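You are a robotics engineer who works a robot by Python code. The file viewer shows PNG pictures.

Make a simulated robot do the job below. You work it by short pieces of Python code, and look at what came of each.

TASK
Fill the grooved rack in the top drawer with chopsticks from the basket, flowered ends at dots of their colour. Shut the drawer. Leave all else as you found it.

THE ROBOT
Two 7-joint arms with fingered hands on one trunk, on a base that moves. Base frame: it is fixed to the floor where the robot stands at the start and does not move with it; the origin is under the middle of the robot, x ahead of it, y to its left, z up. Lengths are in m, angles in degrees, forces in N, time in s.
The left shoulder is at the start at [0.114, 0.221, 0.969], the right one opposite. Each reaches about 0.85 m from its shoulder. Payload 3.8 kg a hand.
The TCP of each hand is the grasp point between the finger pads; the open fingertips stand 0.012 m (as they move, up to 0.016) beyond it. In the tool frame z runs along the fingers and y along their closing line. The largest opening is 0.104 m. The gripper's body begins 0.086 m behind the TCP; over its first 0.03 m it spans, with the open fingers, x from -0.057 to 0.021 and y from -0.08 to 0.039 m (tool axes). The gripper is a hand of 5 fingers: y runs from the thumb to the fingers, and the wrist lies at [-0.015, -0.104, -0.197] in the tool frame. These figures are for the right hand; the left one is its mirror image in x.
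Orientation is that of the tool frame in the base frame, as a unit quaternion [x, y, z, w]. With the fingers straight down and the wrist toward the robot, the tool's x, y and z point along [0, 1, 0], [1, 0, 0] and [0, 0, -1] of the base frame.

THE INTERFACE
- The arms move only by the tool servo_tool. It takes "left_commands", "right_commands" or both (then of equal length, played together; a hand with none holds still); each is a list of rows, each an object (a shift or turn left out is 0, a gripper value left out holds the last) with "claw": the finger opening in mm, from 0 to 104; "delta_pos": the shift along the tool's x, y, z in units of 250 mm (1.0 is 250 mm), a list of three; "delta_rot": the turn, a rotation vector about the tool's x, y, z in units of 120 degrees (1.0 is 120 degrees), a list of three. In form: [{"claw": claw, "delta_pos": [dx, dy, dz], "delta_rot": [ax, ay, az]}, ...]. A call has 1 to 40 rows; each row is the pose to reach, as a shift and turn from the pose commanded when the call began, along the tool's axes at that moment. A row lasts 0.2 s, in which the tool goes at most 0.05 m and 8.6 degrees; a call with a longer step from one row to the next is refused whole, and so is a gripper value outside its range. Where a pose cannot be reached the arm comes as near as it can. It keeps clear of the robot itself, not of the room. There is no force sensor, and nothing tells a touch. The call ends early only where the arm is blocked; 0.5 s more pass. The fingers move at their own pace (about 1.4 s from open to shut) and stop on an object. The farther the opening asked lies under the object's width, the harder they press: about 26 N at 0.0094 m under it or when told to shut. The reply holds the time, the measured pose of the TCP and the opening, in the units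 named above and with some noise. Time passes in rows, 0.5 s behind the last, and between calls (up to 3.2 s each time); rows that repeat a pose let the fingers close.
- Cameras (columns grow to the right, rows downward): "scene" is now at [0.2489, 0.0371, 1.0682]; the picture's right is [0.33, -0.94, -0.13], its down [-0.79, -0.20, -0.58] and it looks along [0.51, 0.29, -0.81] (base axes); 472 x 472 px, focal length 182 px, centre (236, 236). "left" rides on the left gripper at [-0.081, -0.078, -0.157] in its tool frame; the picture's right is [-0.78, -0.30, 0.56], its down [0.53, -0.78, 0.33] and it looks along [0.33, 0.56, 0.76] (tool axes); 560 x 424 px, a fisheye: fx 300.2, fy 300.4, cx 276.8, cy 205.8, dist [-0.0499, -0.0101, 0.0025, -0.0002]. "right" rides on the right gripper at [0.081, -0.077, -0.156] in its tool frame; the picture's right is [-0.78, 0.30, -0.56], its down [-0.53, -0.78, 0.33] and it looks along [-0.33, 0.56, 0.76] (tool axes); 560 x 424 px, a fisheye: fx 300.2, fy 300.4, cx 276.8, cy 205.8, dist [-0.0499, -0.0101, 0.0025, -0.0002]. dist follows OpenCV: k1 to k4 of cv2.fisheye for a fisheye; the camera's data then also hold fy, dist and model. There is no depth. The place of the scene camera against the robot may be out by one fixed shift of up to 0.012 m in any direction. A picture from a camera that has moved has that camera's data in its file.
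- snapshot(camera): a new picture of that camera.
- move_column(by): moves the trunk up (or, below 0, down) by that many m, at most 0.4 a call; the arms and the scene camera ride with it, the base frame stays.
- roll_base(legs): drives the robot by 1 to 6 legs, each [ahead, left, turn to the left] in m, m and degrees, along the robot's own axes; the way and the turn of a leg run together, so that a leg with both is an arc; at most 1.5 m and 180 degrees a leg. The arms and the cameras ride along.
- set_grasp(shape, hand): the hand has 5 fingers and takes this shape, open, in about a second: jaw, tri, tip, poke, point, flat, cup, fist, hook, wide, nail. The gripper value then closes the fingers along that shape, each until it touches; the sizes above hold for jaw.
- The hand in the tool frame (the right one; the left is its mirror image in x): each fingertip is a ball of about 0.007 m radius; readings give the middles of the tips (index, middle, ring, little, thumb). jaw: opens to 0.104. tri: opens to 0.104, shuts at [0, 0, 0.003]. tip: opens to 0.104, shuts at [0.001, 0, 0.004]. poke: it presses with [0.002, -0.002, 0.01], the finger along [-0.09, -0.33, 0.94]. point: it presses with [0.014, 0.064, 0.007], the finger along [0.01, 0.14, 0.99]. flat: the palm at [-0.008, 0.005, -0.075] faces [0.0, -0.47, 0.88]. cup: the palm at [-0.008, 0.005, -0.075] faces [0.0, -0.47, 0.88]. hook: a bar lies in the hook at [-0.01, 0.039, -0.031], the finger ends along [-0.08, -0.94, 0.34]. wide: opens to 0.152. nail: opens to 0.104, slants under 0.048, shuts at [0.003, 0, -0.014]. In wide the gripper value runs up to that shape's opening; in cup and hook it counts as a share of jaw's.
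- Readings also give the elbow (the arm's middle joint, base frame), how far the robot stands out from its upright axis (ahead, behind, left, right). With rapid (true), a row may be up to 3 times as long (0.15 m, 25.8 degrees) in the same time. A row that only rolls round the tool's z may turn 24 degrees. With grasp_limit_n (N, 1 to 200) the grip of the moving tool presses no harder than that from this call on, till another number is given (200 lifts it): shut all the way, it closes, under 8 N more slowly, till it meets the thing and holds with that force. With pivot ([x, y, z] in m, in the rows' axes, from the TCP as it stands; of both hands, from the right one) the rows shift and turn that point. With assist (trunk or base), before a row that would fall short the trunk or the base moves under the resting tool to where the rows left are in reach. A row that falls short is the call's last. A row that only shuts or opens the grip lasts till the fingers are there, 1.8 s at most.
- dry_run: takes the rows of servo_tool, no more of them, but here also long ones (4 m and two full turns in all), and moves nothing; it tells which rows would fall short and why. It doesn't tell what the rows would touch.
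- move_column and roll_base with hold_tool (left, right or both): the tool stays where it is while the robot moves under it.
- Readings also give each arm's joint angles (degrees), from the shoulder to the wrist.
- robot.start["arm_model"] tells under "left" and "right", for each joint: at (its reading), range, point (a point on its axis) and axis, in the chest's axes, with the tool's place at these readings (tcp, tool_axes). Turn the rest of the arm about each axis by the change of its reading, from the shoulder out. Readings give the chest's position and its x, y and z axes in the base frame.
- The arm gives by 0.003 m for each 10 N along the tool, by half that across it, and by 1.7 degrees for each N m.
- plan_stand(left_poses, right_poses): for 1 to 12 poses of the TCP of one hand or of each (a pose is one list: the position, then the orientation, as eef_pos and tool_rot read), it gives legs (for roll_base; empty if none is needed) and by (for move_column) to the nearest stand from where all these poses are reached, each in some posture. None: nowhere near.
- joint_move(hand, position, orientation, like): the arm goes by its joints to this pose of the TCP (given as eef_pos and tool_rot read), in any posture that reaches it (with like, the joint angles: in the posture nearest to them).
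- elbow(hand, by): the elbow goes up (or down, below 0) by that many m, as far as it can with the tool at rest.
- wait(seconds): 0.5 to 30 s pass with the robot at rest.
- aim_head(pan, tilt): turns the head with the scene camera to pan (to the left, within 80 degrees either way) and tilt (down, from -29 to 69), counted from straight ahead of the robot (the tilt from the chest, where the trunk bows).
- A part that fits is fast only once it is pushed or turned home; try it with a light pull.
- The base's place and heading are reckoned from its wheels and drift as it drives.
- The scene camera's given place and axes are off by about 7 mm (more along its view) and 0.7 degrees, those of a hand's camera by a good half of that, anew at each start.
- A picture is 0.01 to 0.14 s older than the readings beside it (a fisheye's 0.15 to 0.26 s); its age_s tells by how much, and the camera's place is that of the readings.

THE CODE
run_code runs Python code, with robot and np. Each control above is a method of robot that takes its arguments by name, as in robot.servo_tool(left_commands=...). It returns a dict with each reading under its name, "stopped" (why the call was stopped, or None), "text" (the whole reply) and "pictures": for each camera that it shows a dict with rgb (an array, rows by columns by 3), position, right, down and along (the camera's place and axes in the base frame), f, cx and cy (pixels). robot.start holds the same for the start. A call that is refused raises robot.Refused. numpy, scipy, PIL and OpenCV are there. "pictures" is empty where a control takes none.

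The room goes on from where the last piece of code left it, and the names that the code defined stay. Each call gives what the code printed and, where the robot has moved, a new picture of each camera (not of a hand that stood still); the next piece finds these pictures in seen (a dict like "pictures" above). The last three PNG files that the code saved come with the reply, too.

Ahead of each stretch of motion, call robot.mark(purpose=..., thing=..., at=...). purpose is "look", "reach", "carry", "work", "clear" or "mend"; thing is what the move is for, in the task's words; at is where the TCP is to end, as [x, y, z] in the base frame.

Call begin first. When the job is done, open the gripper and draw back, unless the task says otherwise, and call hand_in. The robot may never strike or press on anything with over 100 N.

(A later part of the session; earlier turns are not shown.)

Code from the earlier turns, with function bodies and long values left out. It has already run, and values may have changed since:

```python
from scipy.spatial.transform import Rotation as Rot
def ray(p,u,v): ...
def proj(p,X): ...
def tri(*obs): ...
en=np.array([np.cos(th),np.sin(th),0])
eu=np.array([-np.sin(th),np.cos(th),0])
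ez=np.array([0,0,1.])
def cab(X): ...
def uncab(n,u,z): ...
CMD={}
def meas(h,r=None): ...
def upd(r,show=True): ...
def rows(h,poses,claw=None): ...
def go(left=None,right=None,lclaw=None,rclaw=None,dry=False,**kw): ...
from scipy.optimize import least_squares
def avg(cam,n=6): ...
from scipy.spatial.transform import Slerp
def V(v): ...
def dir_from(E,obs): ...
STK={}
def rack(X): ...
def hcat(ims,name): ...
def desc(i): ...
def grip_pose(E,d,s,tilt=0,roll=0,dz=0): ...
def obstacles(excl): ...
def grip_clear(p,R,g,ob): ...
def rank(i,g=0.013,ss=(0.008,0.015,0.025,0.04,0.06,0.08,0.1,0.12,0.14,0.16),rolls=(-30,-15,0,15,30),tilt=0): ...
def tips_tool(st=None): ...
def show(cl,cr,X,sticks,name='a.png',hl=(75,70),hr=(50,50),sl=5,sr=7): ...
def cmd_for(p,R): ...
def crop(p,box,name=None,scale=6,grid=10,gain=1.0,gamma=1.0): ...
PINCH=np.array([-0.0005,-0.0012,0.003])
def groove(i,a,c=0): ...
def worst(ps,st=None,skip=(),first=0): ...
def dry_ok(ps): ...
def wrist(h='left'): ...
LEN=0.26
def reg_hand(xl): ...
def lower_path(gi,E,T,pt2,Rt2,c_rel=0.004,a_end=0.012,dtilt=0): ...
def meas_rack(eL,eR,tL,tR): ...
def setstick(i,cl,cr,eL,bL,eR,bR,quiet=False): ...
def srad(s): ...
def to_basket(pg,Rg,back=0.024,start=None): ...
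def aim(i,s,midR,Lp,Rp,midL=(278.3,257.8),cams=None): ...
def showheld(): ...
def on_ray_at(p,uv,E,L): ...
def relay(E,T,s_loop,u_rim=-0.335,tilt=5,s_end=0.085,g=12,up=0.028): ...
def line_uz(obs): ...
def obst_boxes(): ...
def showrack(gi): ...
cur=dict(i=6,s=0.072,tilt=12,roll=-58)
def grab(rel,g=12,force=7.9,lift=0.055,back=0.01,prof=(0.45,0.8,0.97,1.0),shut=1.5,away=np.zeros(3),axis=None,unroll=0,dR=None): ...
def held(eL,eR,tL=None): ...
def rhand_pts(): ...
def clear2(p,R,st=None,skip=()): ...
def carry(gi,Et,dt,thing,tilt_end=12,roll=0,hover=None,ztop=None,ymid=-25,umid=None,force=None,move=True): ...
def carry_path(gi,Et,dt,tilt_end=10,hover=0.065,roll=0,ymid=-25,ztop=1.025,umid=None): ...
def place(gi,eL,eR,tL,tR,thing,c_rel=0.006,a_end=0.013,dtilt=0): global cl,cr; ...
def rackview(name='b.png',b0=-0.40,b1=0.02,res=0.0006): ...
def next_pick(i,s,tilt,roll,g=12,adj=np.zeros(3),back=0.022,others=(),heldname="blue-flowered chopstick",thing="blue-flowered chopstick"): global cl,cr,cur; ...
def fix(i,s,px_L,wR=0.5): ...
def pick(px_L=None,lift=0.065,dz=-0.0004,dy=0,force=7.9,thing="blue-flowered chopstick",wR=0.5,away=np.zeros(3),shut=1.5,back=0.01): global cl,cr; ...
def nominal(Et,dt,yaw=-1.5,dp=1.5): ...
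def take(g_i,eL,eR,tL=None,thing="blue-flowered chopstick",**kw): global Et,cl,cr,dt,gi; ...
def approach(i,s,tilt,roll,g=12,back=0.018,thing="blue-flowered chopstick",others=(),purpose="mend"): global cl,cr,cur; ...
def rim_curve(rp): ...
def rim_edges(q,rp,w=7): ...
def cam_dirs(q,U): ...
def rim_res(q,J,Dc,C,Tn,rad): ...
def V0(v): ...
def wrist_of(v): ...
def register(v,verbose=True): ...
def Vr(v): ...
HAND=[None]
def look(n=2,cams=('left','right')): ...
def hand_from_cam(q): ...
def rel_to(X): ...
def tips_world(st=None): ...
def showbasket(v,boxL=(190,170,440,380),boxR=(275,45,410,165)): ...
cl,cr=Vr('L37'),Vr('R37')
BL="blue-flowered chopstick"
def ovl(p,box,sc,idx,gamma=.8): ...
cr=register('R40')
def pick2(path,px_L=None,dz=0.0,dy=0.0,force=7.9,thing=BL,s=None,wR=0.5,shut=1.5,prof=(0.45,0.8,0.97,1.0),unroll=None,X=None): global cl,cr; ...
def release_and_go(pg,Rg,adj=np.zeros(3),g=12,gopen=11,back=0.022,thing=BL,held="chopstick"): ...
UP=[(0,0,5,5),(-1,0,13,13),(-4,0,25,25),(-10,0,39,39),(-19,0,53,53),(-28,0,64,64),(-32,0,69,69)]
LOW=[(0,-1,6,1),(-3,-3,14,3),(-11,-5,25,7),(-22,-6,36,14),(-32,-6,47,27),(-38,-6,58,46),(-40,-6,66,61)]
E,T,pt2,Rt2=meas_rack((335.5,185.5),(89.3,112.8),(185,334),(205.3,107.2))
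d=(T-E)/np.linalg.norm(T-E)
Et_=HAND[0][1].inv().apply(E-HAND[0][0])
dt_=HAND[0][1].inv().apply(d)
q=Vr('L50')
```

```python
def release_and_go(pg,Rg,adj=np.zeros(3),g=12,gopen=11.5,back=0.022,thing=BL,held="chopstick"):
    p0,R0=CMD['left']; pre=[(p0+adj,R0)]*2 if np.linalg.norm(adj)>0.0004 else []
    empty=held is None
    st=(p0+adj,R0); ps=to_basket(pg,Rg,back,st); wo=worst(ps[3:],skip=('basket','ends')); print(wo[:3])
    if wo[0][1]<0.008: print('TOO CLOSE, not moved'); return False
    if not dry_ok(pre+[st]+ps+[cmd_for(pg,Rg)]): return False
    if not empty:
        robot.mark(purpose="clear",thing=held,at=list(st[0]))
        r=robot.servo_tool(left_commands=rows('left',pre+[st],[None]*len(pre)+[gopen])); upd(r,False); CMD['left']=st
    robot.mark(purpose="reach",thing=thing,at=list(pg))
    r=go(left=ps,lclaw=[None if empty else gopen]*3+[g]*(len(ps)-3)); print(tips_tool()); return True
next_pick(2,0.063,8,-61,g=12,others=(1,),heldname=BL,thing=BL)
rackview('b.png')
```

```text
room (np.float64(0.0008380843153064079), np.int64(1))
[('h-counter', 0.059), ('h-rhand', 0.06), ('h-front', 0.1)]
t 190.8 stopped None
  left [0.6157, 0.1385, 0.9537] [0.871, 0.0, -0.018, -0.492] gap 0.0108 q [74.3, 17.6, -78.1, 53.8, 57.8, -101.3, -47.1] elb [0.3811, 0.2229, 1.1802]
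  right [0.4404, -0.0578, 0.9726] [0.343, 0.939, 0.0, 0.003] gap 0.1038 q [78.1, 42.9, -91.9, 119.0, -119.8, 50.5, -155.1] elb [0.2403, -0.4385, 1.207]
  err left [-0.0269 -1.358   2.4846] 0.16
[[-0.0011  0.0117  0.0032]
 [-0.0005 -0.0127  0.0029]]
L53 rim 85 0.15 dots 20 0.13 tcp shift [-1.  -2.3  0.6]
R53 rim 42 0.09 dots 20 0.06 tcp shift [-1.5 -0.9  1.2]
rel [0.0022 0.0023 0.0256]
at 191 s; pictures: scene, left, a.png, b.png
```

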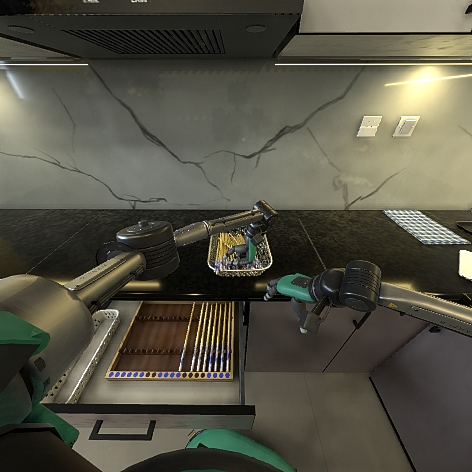

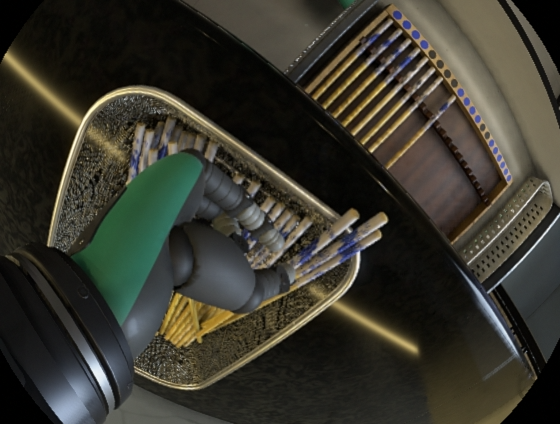

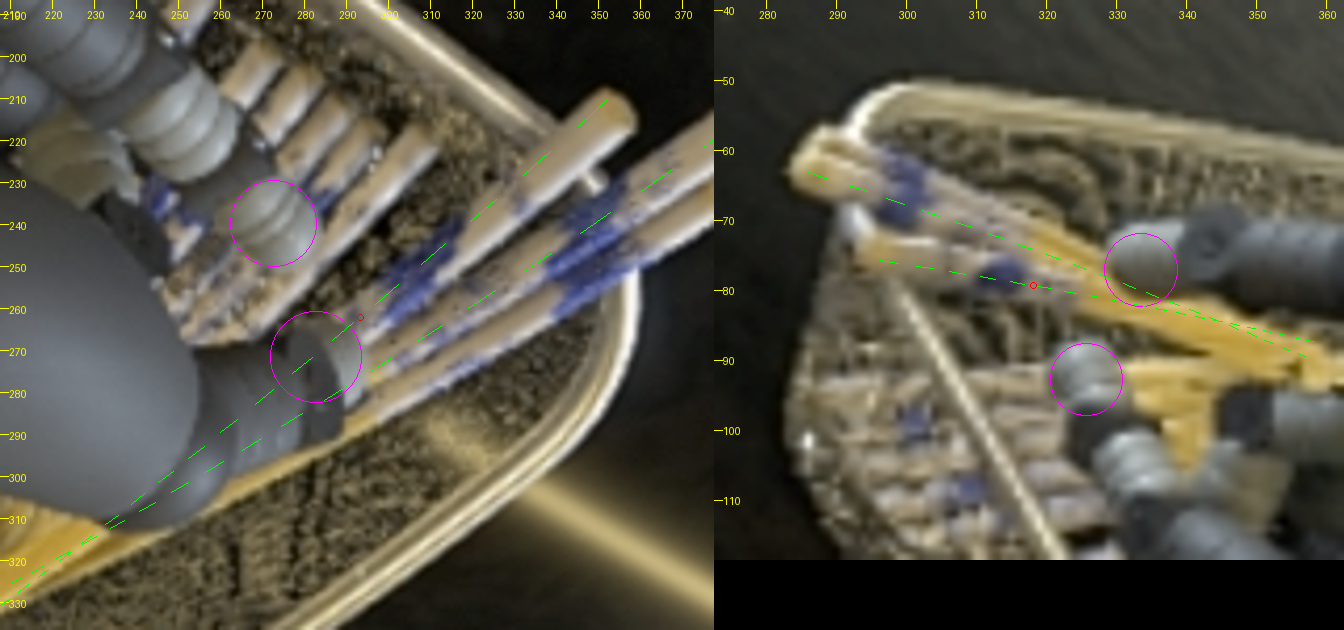

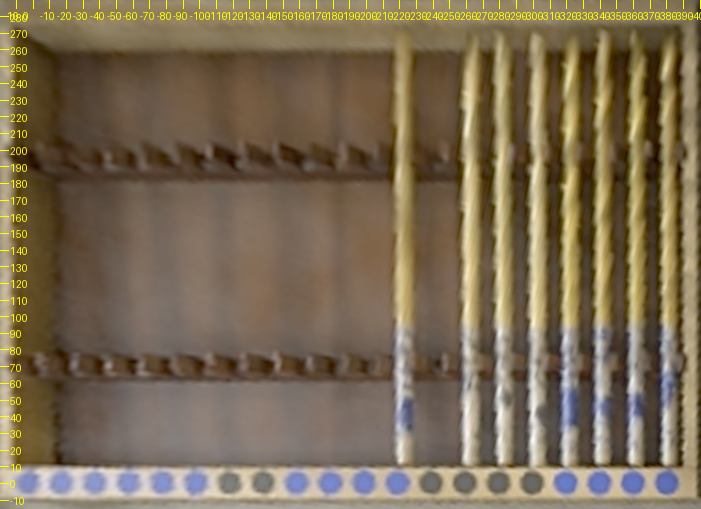

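```python
def retri(i,eL,eR,mL,mR):
    """end by both cameras; direction from one more point on the axis in each picture"""
    E,e=tri((cl,*eL),(cr,*eR)); old=STK[i]
    # axis = intersection of the two planes through end pixel and mid pixel
    N=[];D=[]
    for p,a,b in((cl,eL,mL),(cr,eR,mR)):
        o,d1=ray(p,*a); _,d2=ray(p,*b); n=np.cross(d1,d2); n/=np.linalg.norm(n); N.append(n); D.append(n@o)
    d=np.cross(*N); sn=np.linalg.norm(d); d/=sn*np.sign(d@en)
    E2=np.linalg.solve(np.array([N[0],N[1],d]),np.array([D[0],D[1],d@E])); STK[i]=(E2,d); desc(i)
    s=cur['s']; print('res',e,'angle',round(np.degrees(np.arcsin(sn))),'moved',np.round((E2+d*s-old[0]-old[1]*s)@np.array([en,eu,ez]).T*1000,1),'rel',rel_to(E2+d*s))
hcat([crop(cl,(280,195,375,290),None,9,10,gamma=.9),crop(cr,(285,60,340,95),None,16,10,gamma=1.1)],'b.png')
```

```text
at 191 s; pictures: b.png
```

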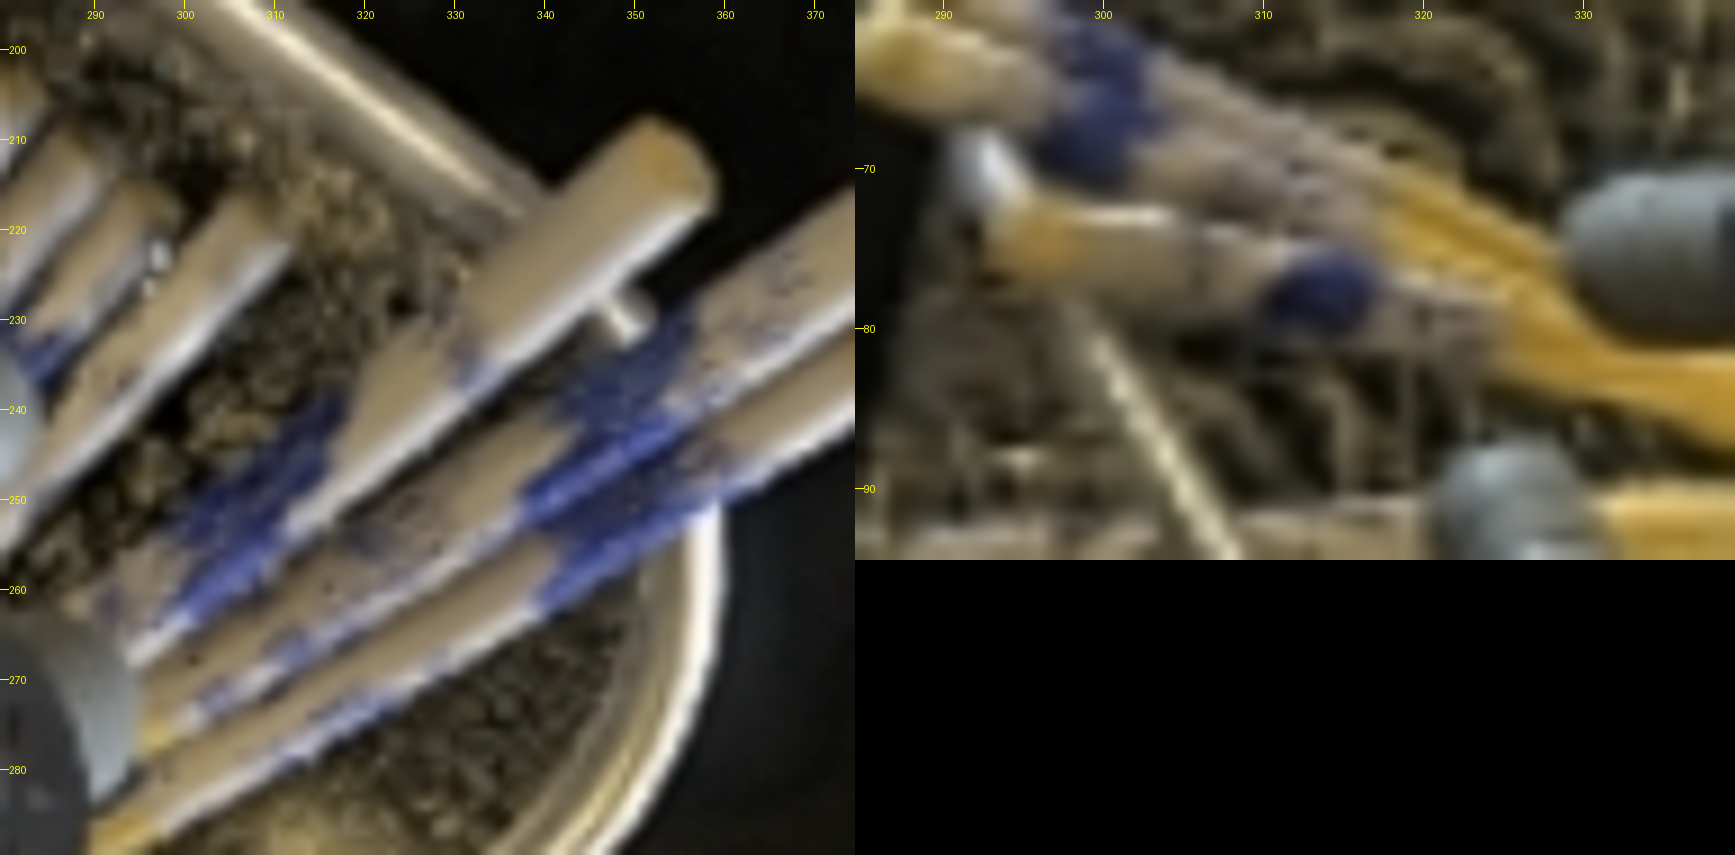

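```python
def fitstick(i,obs,rim=True,zprior=None,verbose=True,s=None,init=None):
    """obs: (picture,u,v,s or None): s known -> a point of the axis; None -> somewhere on the axis"""
    E0,d0=init or STK[i]
    def un(x):
        d=d0+np.cross(x[3:6],d0); return E0+x[:3],d/np.linalg.norm(d)
    def f(x):
        E,d=un(x); r=[x[:3]/0.02,x[3:]/0.1]
        for p,u,v,s_ in obs:
            o,w=ray(p,u,v)
            if s_ is None:
                n=np.cross(w,d); n/=np.linalg.norm(n); r.append([(E-o)@n/0.0005])
            else: r.append(np.cross(E+d*s_-o,w)/0.0008)
        if rim:
            c=cab(E); t=(0.027-c[0])/(d@en); r.append([(c[2]+t*d[2]-0.946)/0.0006])
        for s_,z_,sg in zprior or []: r.append([((E+d*s_)[2]-z_)/sg])
        return np.concatenate(r)
    so=least_squares(f,np.zeros(6),x_scale=0.001); E,d=un(so.x); STK[i]=(E,d)
    if verbose:
        desc(i); s=s or cur['s']; print(' chi',np.round(np.abs(f(so.x)[6:]).max(),2),'moved',np.round((E+d*s-E0-d0*s)@np.array([en,eu,ez]).T*1000,1),'rel',rel_to(E+d*s))
fitstick(2,[(cl,354.3,212.5,0),(cr,295.7,75,0),(cl,296,260.3,None),(cr,324,80.2,None)],zprior=[(LEN,0.888,0.004)])
```

```text
2 [ 0.0061 -0.2351  0.951 ] yaw 6.7 slope 13.3 tip [ 0.2574 -0.2056  0.8913]
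 chi 1.06 moved [-0.4  2.1 -1.9] rel [0.0015 0.0029 0.0283]
at 191 s; pictures: none, as the robot has not moved
```

```python
pick2(LOW,dz=-0.0011)
```

```text
rel [0.0015 0.0029 0.0272]
[('h-counter', 0.051), ('h-rhand', 0.085)]
t 194.6 stopped None
  left [0.58, 0.1472, 1.0037] [0.974, 0.105, 0.022, -0.201] gap 0.0 q [63.3, 47.8, -57.2, 92.1, 74.9, -86.0, -34.1] elb [0.325, 0.3744, 1.1779]
  right [0.4405, -0.0578, 0.9725] [0.343, 0.939, -0.001, 0.003] gap 0.1038 q [77.9, 42.9, -92.0, 118.8, -119.9, 50.4, -155.1] elb [0.2403, -0.4385, 1.207]
  err left [ 1.342  -1.2729  1.1887] 0.26
[[-0.0039  0.002   0.0044]
 [ 0.0008 -0.0061  0.0036]]
L54 rim 70 0.12 dots 19 0.10 tcp shift [-2.3  0.6 -0.3]
R54 rim 24 0.10 dots 20 0.05 tcp shift [-1.  -0.7  2.3]
at 197 s; pictures: scene, left, a.png
```

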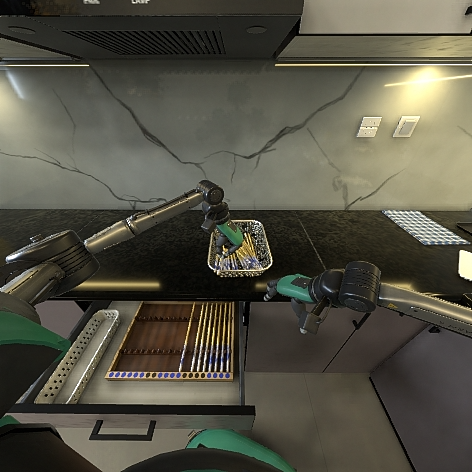

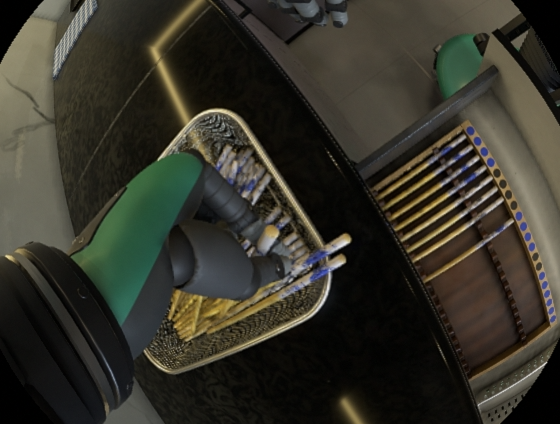

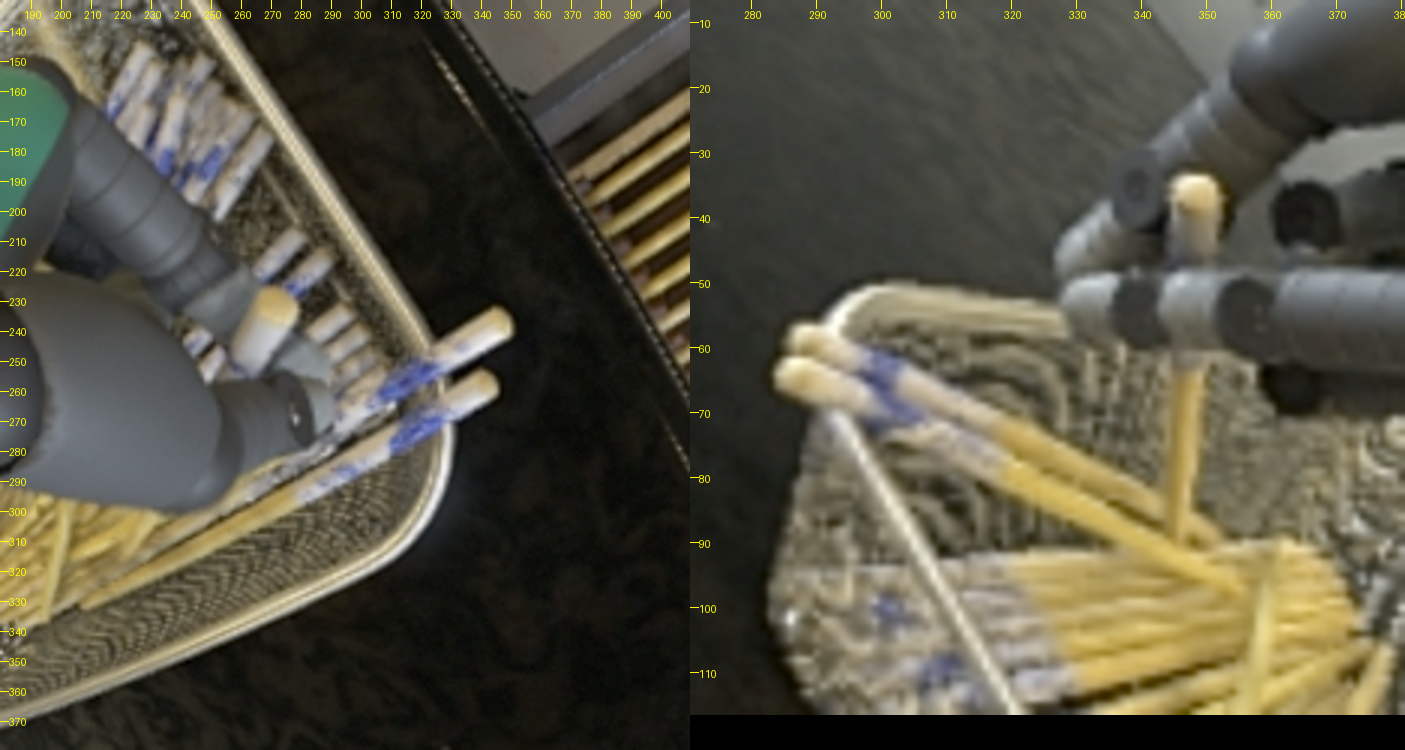

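```python
E,e=tri((cl,272.5,231),(cr,348.5,37)); print(cab(E),e)
STK[2]=(E,dir_from(E,[(cl,261,250),(cr,347,65),(cr,346,88)])); desc(2)
p,R=HAND[0]; Et_=R.inv().apply(E-p); dt_=R.inv().apply(STK[2][1]); print('loop s',-Et_[0]/dt_[0],Et_-dt_*Et_[0]/dt_[0],'hand',cab(p))
sc=avg('scene',3)
hcat([ovl(cl,(165,200,365,360),4.2,list(STK)),ovl(cr,(275,25,390,135),6,list(STK),.9),crop(sc,(200,200,280,285),None,6,10)],'b.png')
```

```text
[ 0.0037 -0.2448  1.037 ] [0.0016, 0.0016]
2 [ 0.0037 -0.2448  1.037 ] yaw 17.5 slope 27.9 tip [ 0.2228 -0.1758  0.9152]
loop s 0.026118254495723903 [ 0.     -0.0063 -0.0199] hand [ 0.0275 -0.236   1.004 ]
at 197 s; pictures: none, as the robot has not moved
```

```python
hcat([ovl(cl,(165,200,365,360),4.2,list(STK)),ovl(cr,(275,25,390,135),6,list(STK),.9),crop(sc,(200,200,280,285),None,6,10)],'c.png')
```

```text
at 197 s; pictures: none, as the robot has not moved
```

```python
hcat([ovl(cl,(165,200,365,360),3.8,list(STK)),ovl(cr,(275,25,390,135),5.6,list(STK),.9),crop(sc,(200,200,280,285),None,6,10)],'c.png')
```

```text
at 197 s; pictures: c.png
```

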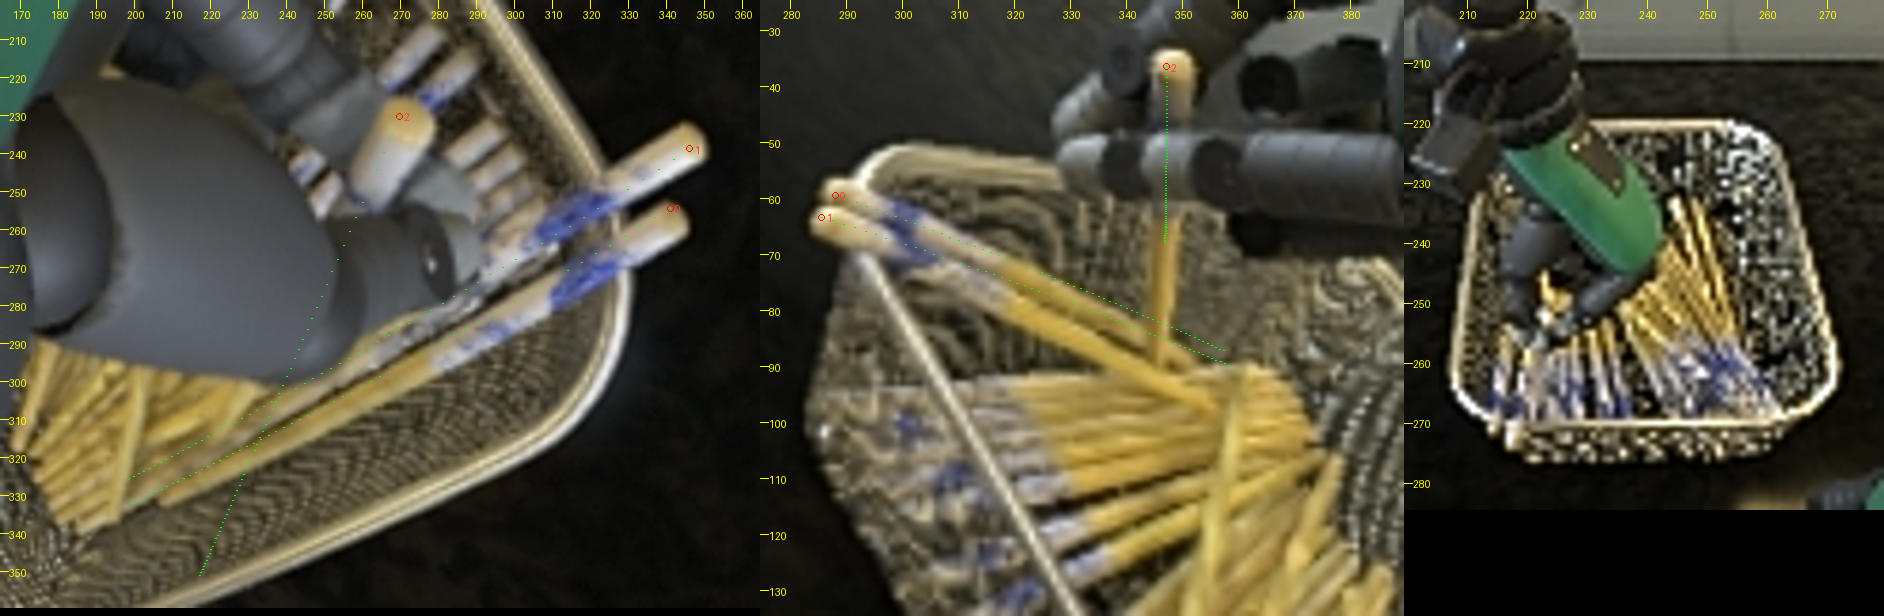

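```python
T=on_ray_at(cr,(346,91),E,LEN); print(cab(T),proj(cl,T),proj(sc,T))
STK[2]=(E,(T-E)/LEN)
fitstick(2,[(cl,272.5,231,0),(cr,348.5,37,0),(cr,347,65,None),(cr,346,88,None)],rim=False,zprior=[(LEN,0.882,0.003)],s=0.03)
fitstick(1,[(cl,347.5,236.5,0),(cr,286,64.3,0),(cr,319,79,0.085),(cr,354,98,None),(cl,300,262,None)],zprior=[(LEN,0.885,0.004)])
fitstick(0,[(cl,342.5,257.5,0),(cr,287.7,59,0),(cr,318.5,72.5,0.085),(cl,278,294.5,0.085),(cl,206,332,None)],zprior=[(LEN,0.885,0.004)])
hcat([ovl(cl,(165,200,365,360),4.6,list(STK)),ovl(cr,(275,25,390,135),7,list(STK),.9)],'c.png')
```

```text
[ 0.2161 -0.2145  0.8901] [217.0611 317.5489] [222.5905 247.2622]
2 [ 0.0037 -0.2449  1.0372] yaw 4.6 slope 36.5 tip [ 0.212  -0.2282  0.8825]
 chi 1.77 moved [-0.4 -1.7 -0.7] rel [ 0.0022  0.0017 -0.0197]
1 [-0.0063 -0.2216  0.9552] yaw -3.1 slope 14.7 tip [ 0.2448 -0.2353  0.889 ]
 chi 1.45 moved [-1.2 -5.4 -2.7] rel [0.0219 0.0168 0.0631]
0 [ 0.0068 -0.2105  0.9517] yaw 1.7 slope 14.4 tip [ 0.2585 -0.203   0.887 ]
 chi 3.53 moved [ 1.9  2.5 -4.3] rel [0.0346 0.0033 0.0733]
at 197 s; pictures: c.png
```

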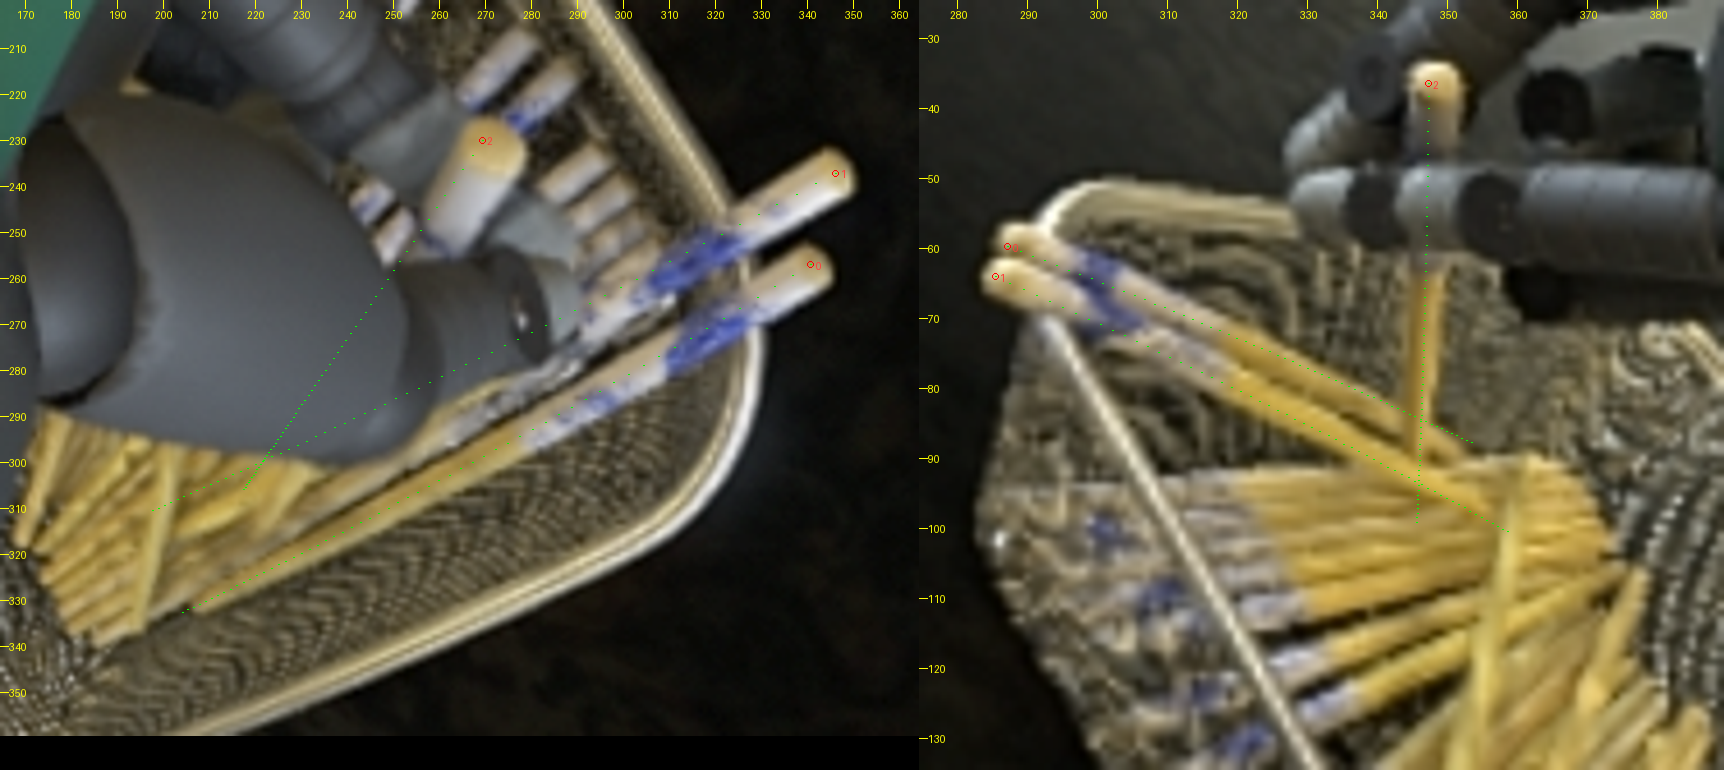

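```python
def relay2(i,E,T,s_loop,u_rim,s_end,s_pick,tilt=5,g=12,back=0.022,roll=0):
    global cl,cr,cur
    p0,R0=CMD['left']; pt,Rt=HAND[0]; d0=(T-E)/np.linalg.norm(T-E); P0=E+d0*s_loop; off0=Rt.inv().apply(P0-pt)
    Q=uncab(0.027,u_rim,0.946); d1=(T-Q)/np.linalg.norm(T-Q); E1=T-d1*LEN
    R1=grip_pose(E1,d1,s_end,tilt,roll)[1]; sl=Slerp([0,1],Rot.concatenate([Rt,R1])); off1=np.array([0,-0.001,-0.0105])
    cf=lambda p,R:(p0+(p-pt),R*Rt.inv()*R0); ps=[]
    for f in (0.08,0.22,0.4,0.58,0.75,0.89,0.97,1.0):
        d=d0*(1-f)+d1*f; d/=np.linalg.norm(d); P=T-d*(LEN-s_loop*(1-f)-s_end*f); R=sl(min(1,f*1.05))
        ps.append(cf(P-R.apply(off0*(1-f)+off1*f),R))
    pE,RE=ps[-1]; zt=RE.apply([0,0,1]); pg,Rg=grip_pose(E1,d1,s_pick,tilt,roll); pp,Rp=cf(pg-zt*back,Rg)
    ps+=[ps[-1],(pE-zt*0.01,RE),(pE-zt*0.026,RE),((pE-zt*0.04)*0.55+pp*0.45,RE),((pE-zt*0.04)*0.12+pp*0.88,RE),(pp,Rp)]
    print('lowest',cab(pE),'end',cab(E1),'room',grip_clear(*ps[7],0.0,obstacles([i])),grip_clear(pg,Rg,g/1000,obstacles([i])))
    if not dry_ok(ps): return
    robot.mark(purpose="mend",thing=BL,at=list(pg))
    go(left=ps,lclaw=[None]*8+[g]*(len(ps)-8)); STK[i]=(E1,d1); cur=dict(i=i,s=s_pick,tilt=tilt,roll=roll,g=g)
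    cl,cr=look(); show(cl,cr,E1+d1*s_pick,[STK[j] for j in STK],hl=(95,95),sl=4.2,hr=(50,45))
relay2(2,E,uncab(0.214,-0.219,0.887),0.04,-0.272,0.036,0.075,tilt=6)
```

```text
lowest [ 0.0087 -0.2785  0.9401] end [-0.0254 -0.2868  0.9625] room (np.float64(0.005715598562699579), np.int64(-1)) (np.float64(0.0023465561734642903), np.int64(-1))
t 200.9 stopped None
  left [0.5997, 0.1213, 0.9654] [0.969, 0.24, 0.052, -0.009] gap 0.0131 q [49.5, 54.8, -51.7, 97.0, 76.8, -57.2, -25.4] elb [0.2808, 0.4072, 1.1526]
  right [0.4404, -0.0575, 0.9726] [0.343, 0.939, -0.001, 0.003] gap 0.1038 q [78.0, 42.9, -92.0, 118.9, -119.9, 50.5, -155.1] elb [0.2403, -0.4385, 1.207]
  err left [1.1022 1.2262 0.827 ] 0.17
L55 rim 42 0.07 dots 0 0.00 tcp shift [-4.6  1.9  0.8]
R55 rim 31 0.20 dots 20 0.07 tcp shift [-1.2 -0.4  3. ]
at 201 s; pictures: scene, left, a.png
```

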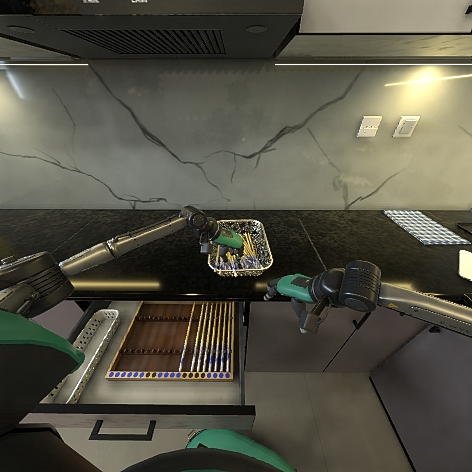

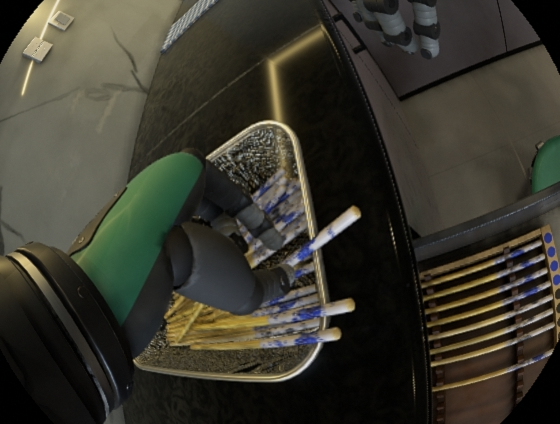

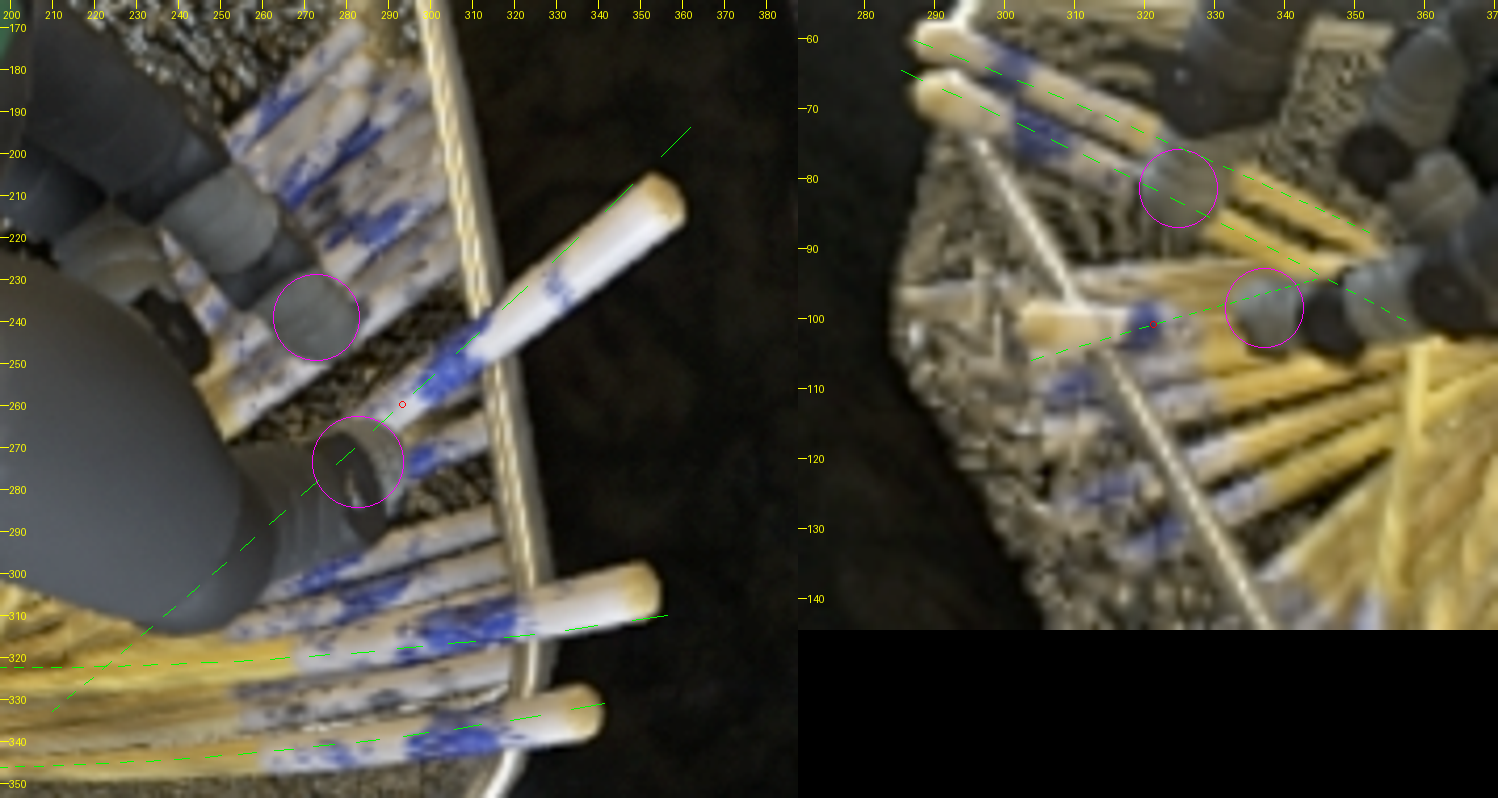

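```python
fitstick(2,[(cl,356,210.5,0),(cr,304,101,0),(cl,291,263,None),(cr,326,101.2,None)],rim=False,zprior=[(LEN,0.895,0.008)])
print('z at rim',(STK[2][0]+STK[2][1]*(0.027-cab(STK[2][0])[0])/(STK[2][1]@en))[2])
show(cl,cr,STK[2][0]+STK[2][1]*0.065,[STK[2]],hl=(70,60),sl=6,hr=(32,26),sr=14)
for s in(0.06,0.065,0.07): print(s,grip_clear(*grip_pose(*STK[2],s,6,0),0.012,obstacles([2])))
```

```text
2 [-0.0184 -0.2792  0.9603] yaw 11.2 slope 17.9 tip [ 0.2243 -0.2312  0.8803]
 chi 1.84 moved [ 8.   1.9 -3.5] rel [0.0087 0.0035 0.0284]
z at rim 0.9453236675284936
0.06 (np.float64(-0.0021691373900523782), np.int64(-1))
0.065 (np.float64(0.0019725121824083107), np.int64(-1))
0.07 (np.float64(0.006298684907052561), np.int64(-1))
at 201 s; pictures: a.png
```

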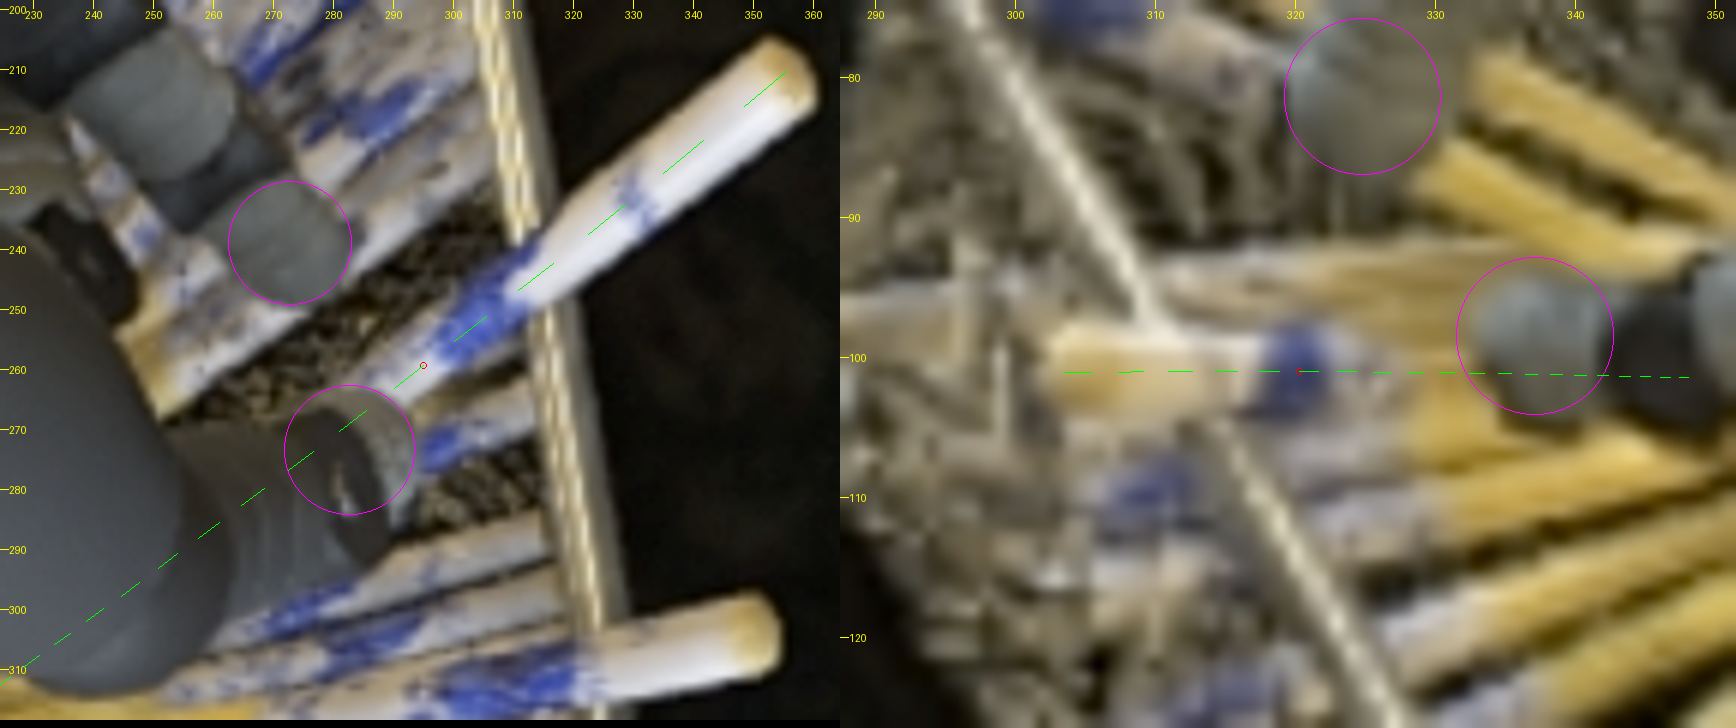

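```python
def down(s=None,dz=0.0,dy=0.0,thing=BL,prof=(0.45,0.8,0.97,1.0),dR=None,purpose="reach",hl=(70,60),sl=6,hr=(32,26),sr=14):
    global cl,cr
    i=cur['i']; s=cur['s']=s or cur['s']; X=STK[i][0]+STK[i][1]*s; rel=rel_to(X)+[0,dy,dz]; print('rel',rel)
    p0,R0=CMD['left']; R1=R0 if dR is None else dR*R0; p1=p0+R0.apply(rel+PINCH)-R1.apply(PINCH); lat=R0.apply([rel[0],rel[1],0]); ax=p1-p0-lat
    sl_=Slerp([0,1],Rot.concatenate([R0,R1])); ps=[(p0+lat*min(1,f*2)+ax*f,sl_(min(1,f*1.3))) for f in prof]; m0=meas('left')[0]
    robot.mark(purpose=purpose,thing=thing,at=list(X)); go(left=ps)
    print('by joints',np.round(R1.inv().apply((p1-p0)-(meas('left')[0]-m0))*1000,1)); cl,cr=look(); print('by camera',np.round(rel_to(X)*1000,1),'tips',tips_tool())
    show(cl,cr,X,[STK[i]],hl=hl,sl=sl,hr=hr,sr=sr)
def shutlift(path,corr=(0,0,0),force=7.9,thing=BL,shut=1.5,unroll=None,extra=None):
    global cl,cr
    i=cur['i']; s=cur['s']; d=STK[i][1]; p0,R0=CMD['left']; p1=p0+R0.apply(np.array(corr)/1000)
    ps=[(p1,R0)]*(3 if np.linalg.norm(corr)>0 else 1); cw=[None]*(len(ps)-1)+[shut]
    side=np.cross(ez,d); side/=np.linalg.norm(side); un=-np.clip(cur['roll'],-38,38) if unroll is None else unroll
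    for k,(a,b,c,t) in enumerate(path):
        ur=np.sign(un)*min(abs(un),7.3*k); pitch=(c-t)/1000/(LEN-s)
        R=Rot.from_rotvec(side*pitch)*Rot.from_rotvec(-d*np.radians(ur))*R0
        ps.append((p1+R0.apply(PINCH)+(a*en+b*eu+c*ez)/1000-R.apply(PINCH),R)); cw.append(shut)
    wo=worst(ps,skip=('basket','ends')); print(wo[:2])
    if not dry_ok(ps): return
    go(left=ps,lclaw=cw,grasp_limit_n=force); print(tips_tool())
    cl,cr=look(); c=proj(cr,meas('left')[0]); x,y=int(c[0]),int(c[1])
    hcat([crop(cl,(180,130,410,380),None,3,10,gamma=.7),crop(cr,(x-65,max(0,y-45),x+45,y+65),None,6.5,10,gamma=.7)],'a.png')
down(0.067,dz=-0.0009,purpose="mend")
```

```text
rel [0.0014 0.0029 0.0243]
t 201.9 stopped None
  left [0.6041, 0.1193, 0.9422] [0.969, 0.24, 0.052, -0.009] gap 0.0131 q [48.2, 53.1, -52.4, 94.1, 75.9, -55.0, -27.2] elb [0.281, 0.4017, 1.1427]
  right [0.4404, -0.0576, 0.9726] [0.343, 0.939, -0.001, 0.003] gap 0.1038 q [78.0, 42.9, -92.0, 118.9, -119.9, 50.5, -155.1] elb [0.2403, -0.4385, 1.207]
  err left [0.5695 0.0761 1.6688] 0.17
by joints [ 0.9 -0.8  0.9]
L56 rim 50 0.11 dots 0 0.00 tcp shift [-5.6  3.1  2.1]
R56 rim 24 0.22 dots 20 0.08 tcp shift [-1.1 -0.4  3.2]
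by camera [-0.4  1.5  2.6] tips [[-0.001   0.0126  0.004 ]
 [ 0.0001 -0.0138  0.0032]]
at 202 s; pictures: scene, left, a.png
```

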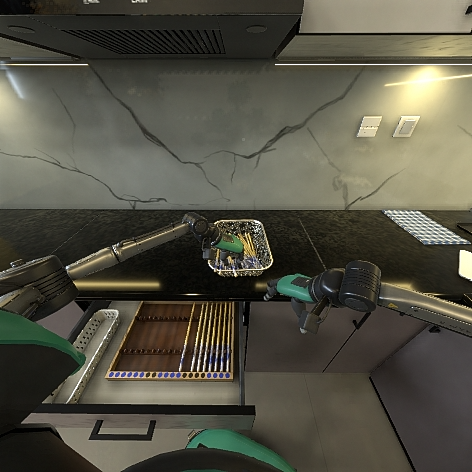

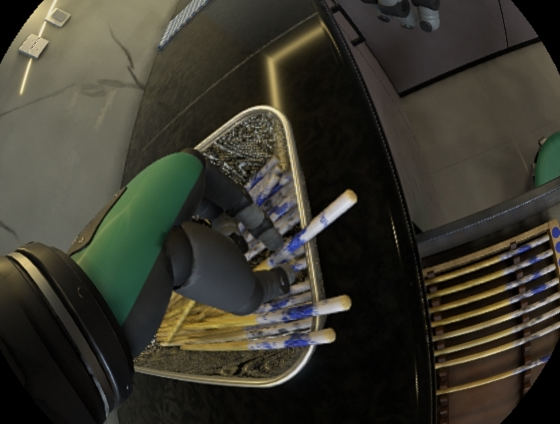

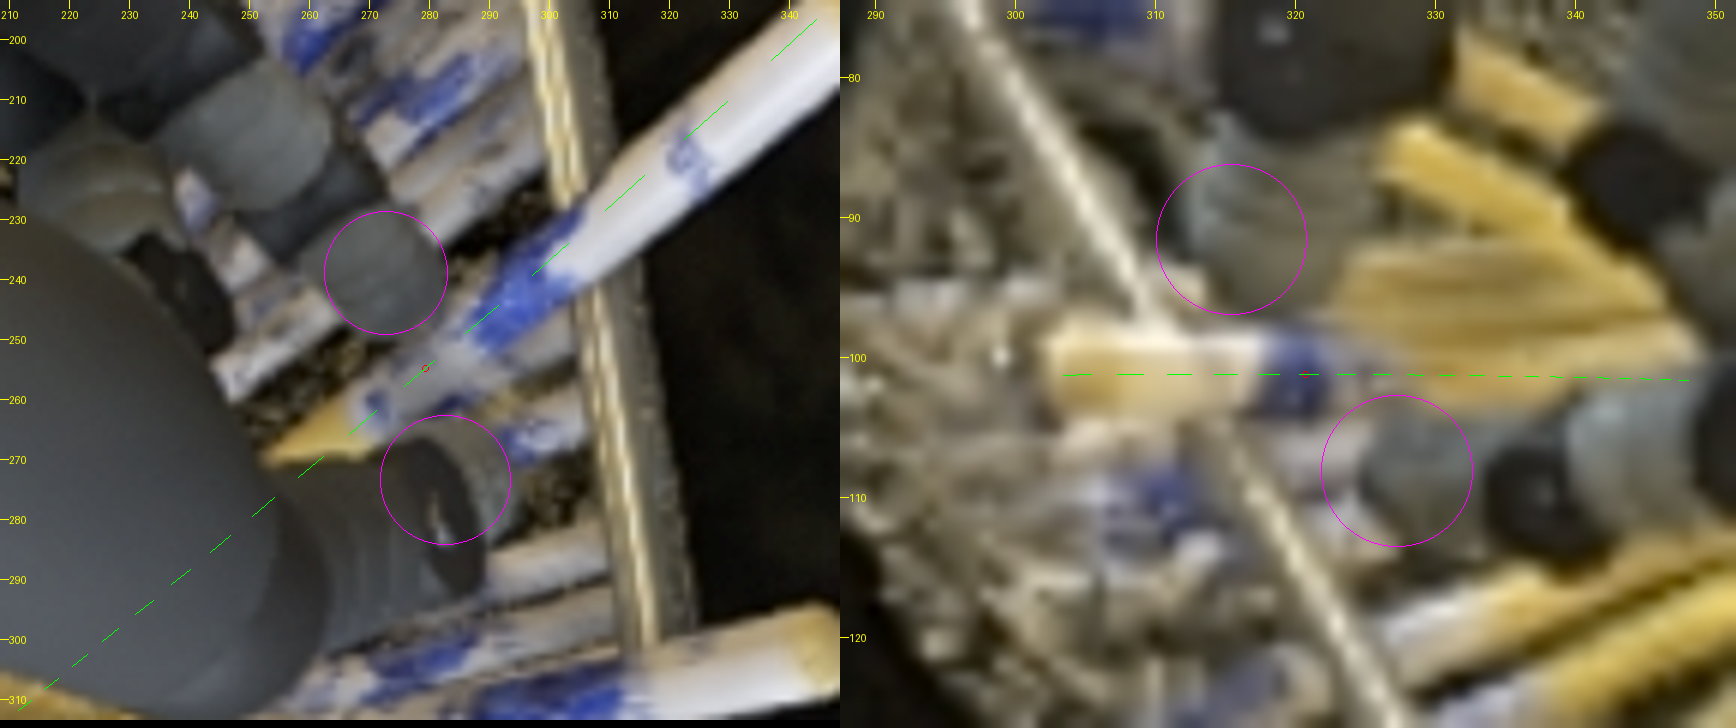

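```python
shutlift(UP,corr=(0,0.8,2.0))
```

```text
[('h-counter', 0.065), ('h-side', 0.1)]
t 205.1 stopped None
  left [0.5731, 0.11, 1.01] [0.969, 0.24, 0.053, -0.009] gap 0.0001 q [52.2, 59.0, -51.1, 106.2, 77.1, -60.6, -18.1] elb [0.2763, 0.4201, 1.1705]
  right [0.4404, -0.0576, 0.9727] [0.343, 0.939, -0.001, 0.003] gap 0.1038 q [78.1, 43.0, -91.9, 119.0, -119.7, 50.6, -155.1] elb [0.2409, -0.4407, 1.2043]
  err left [ 0.3065 -1.9531  2.4539] 0.23
[[-0.0029  0.0031  0.004 ]
 [ 0.0021 -0.0073  0.0031]]
L57 rim 73 0.30 dots 10 0.18 tcp shift [-3.3  1.3 -2.6]
R57 rim 29 0.17 dots 20 0.07 tcp shift [-1.6 -0.5  2.3]
at 205 s; pictures: scene, left, a.png
```

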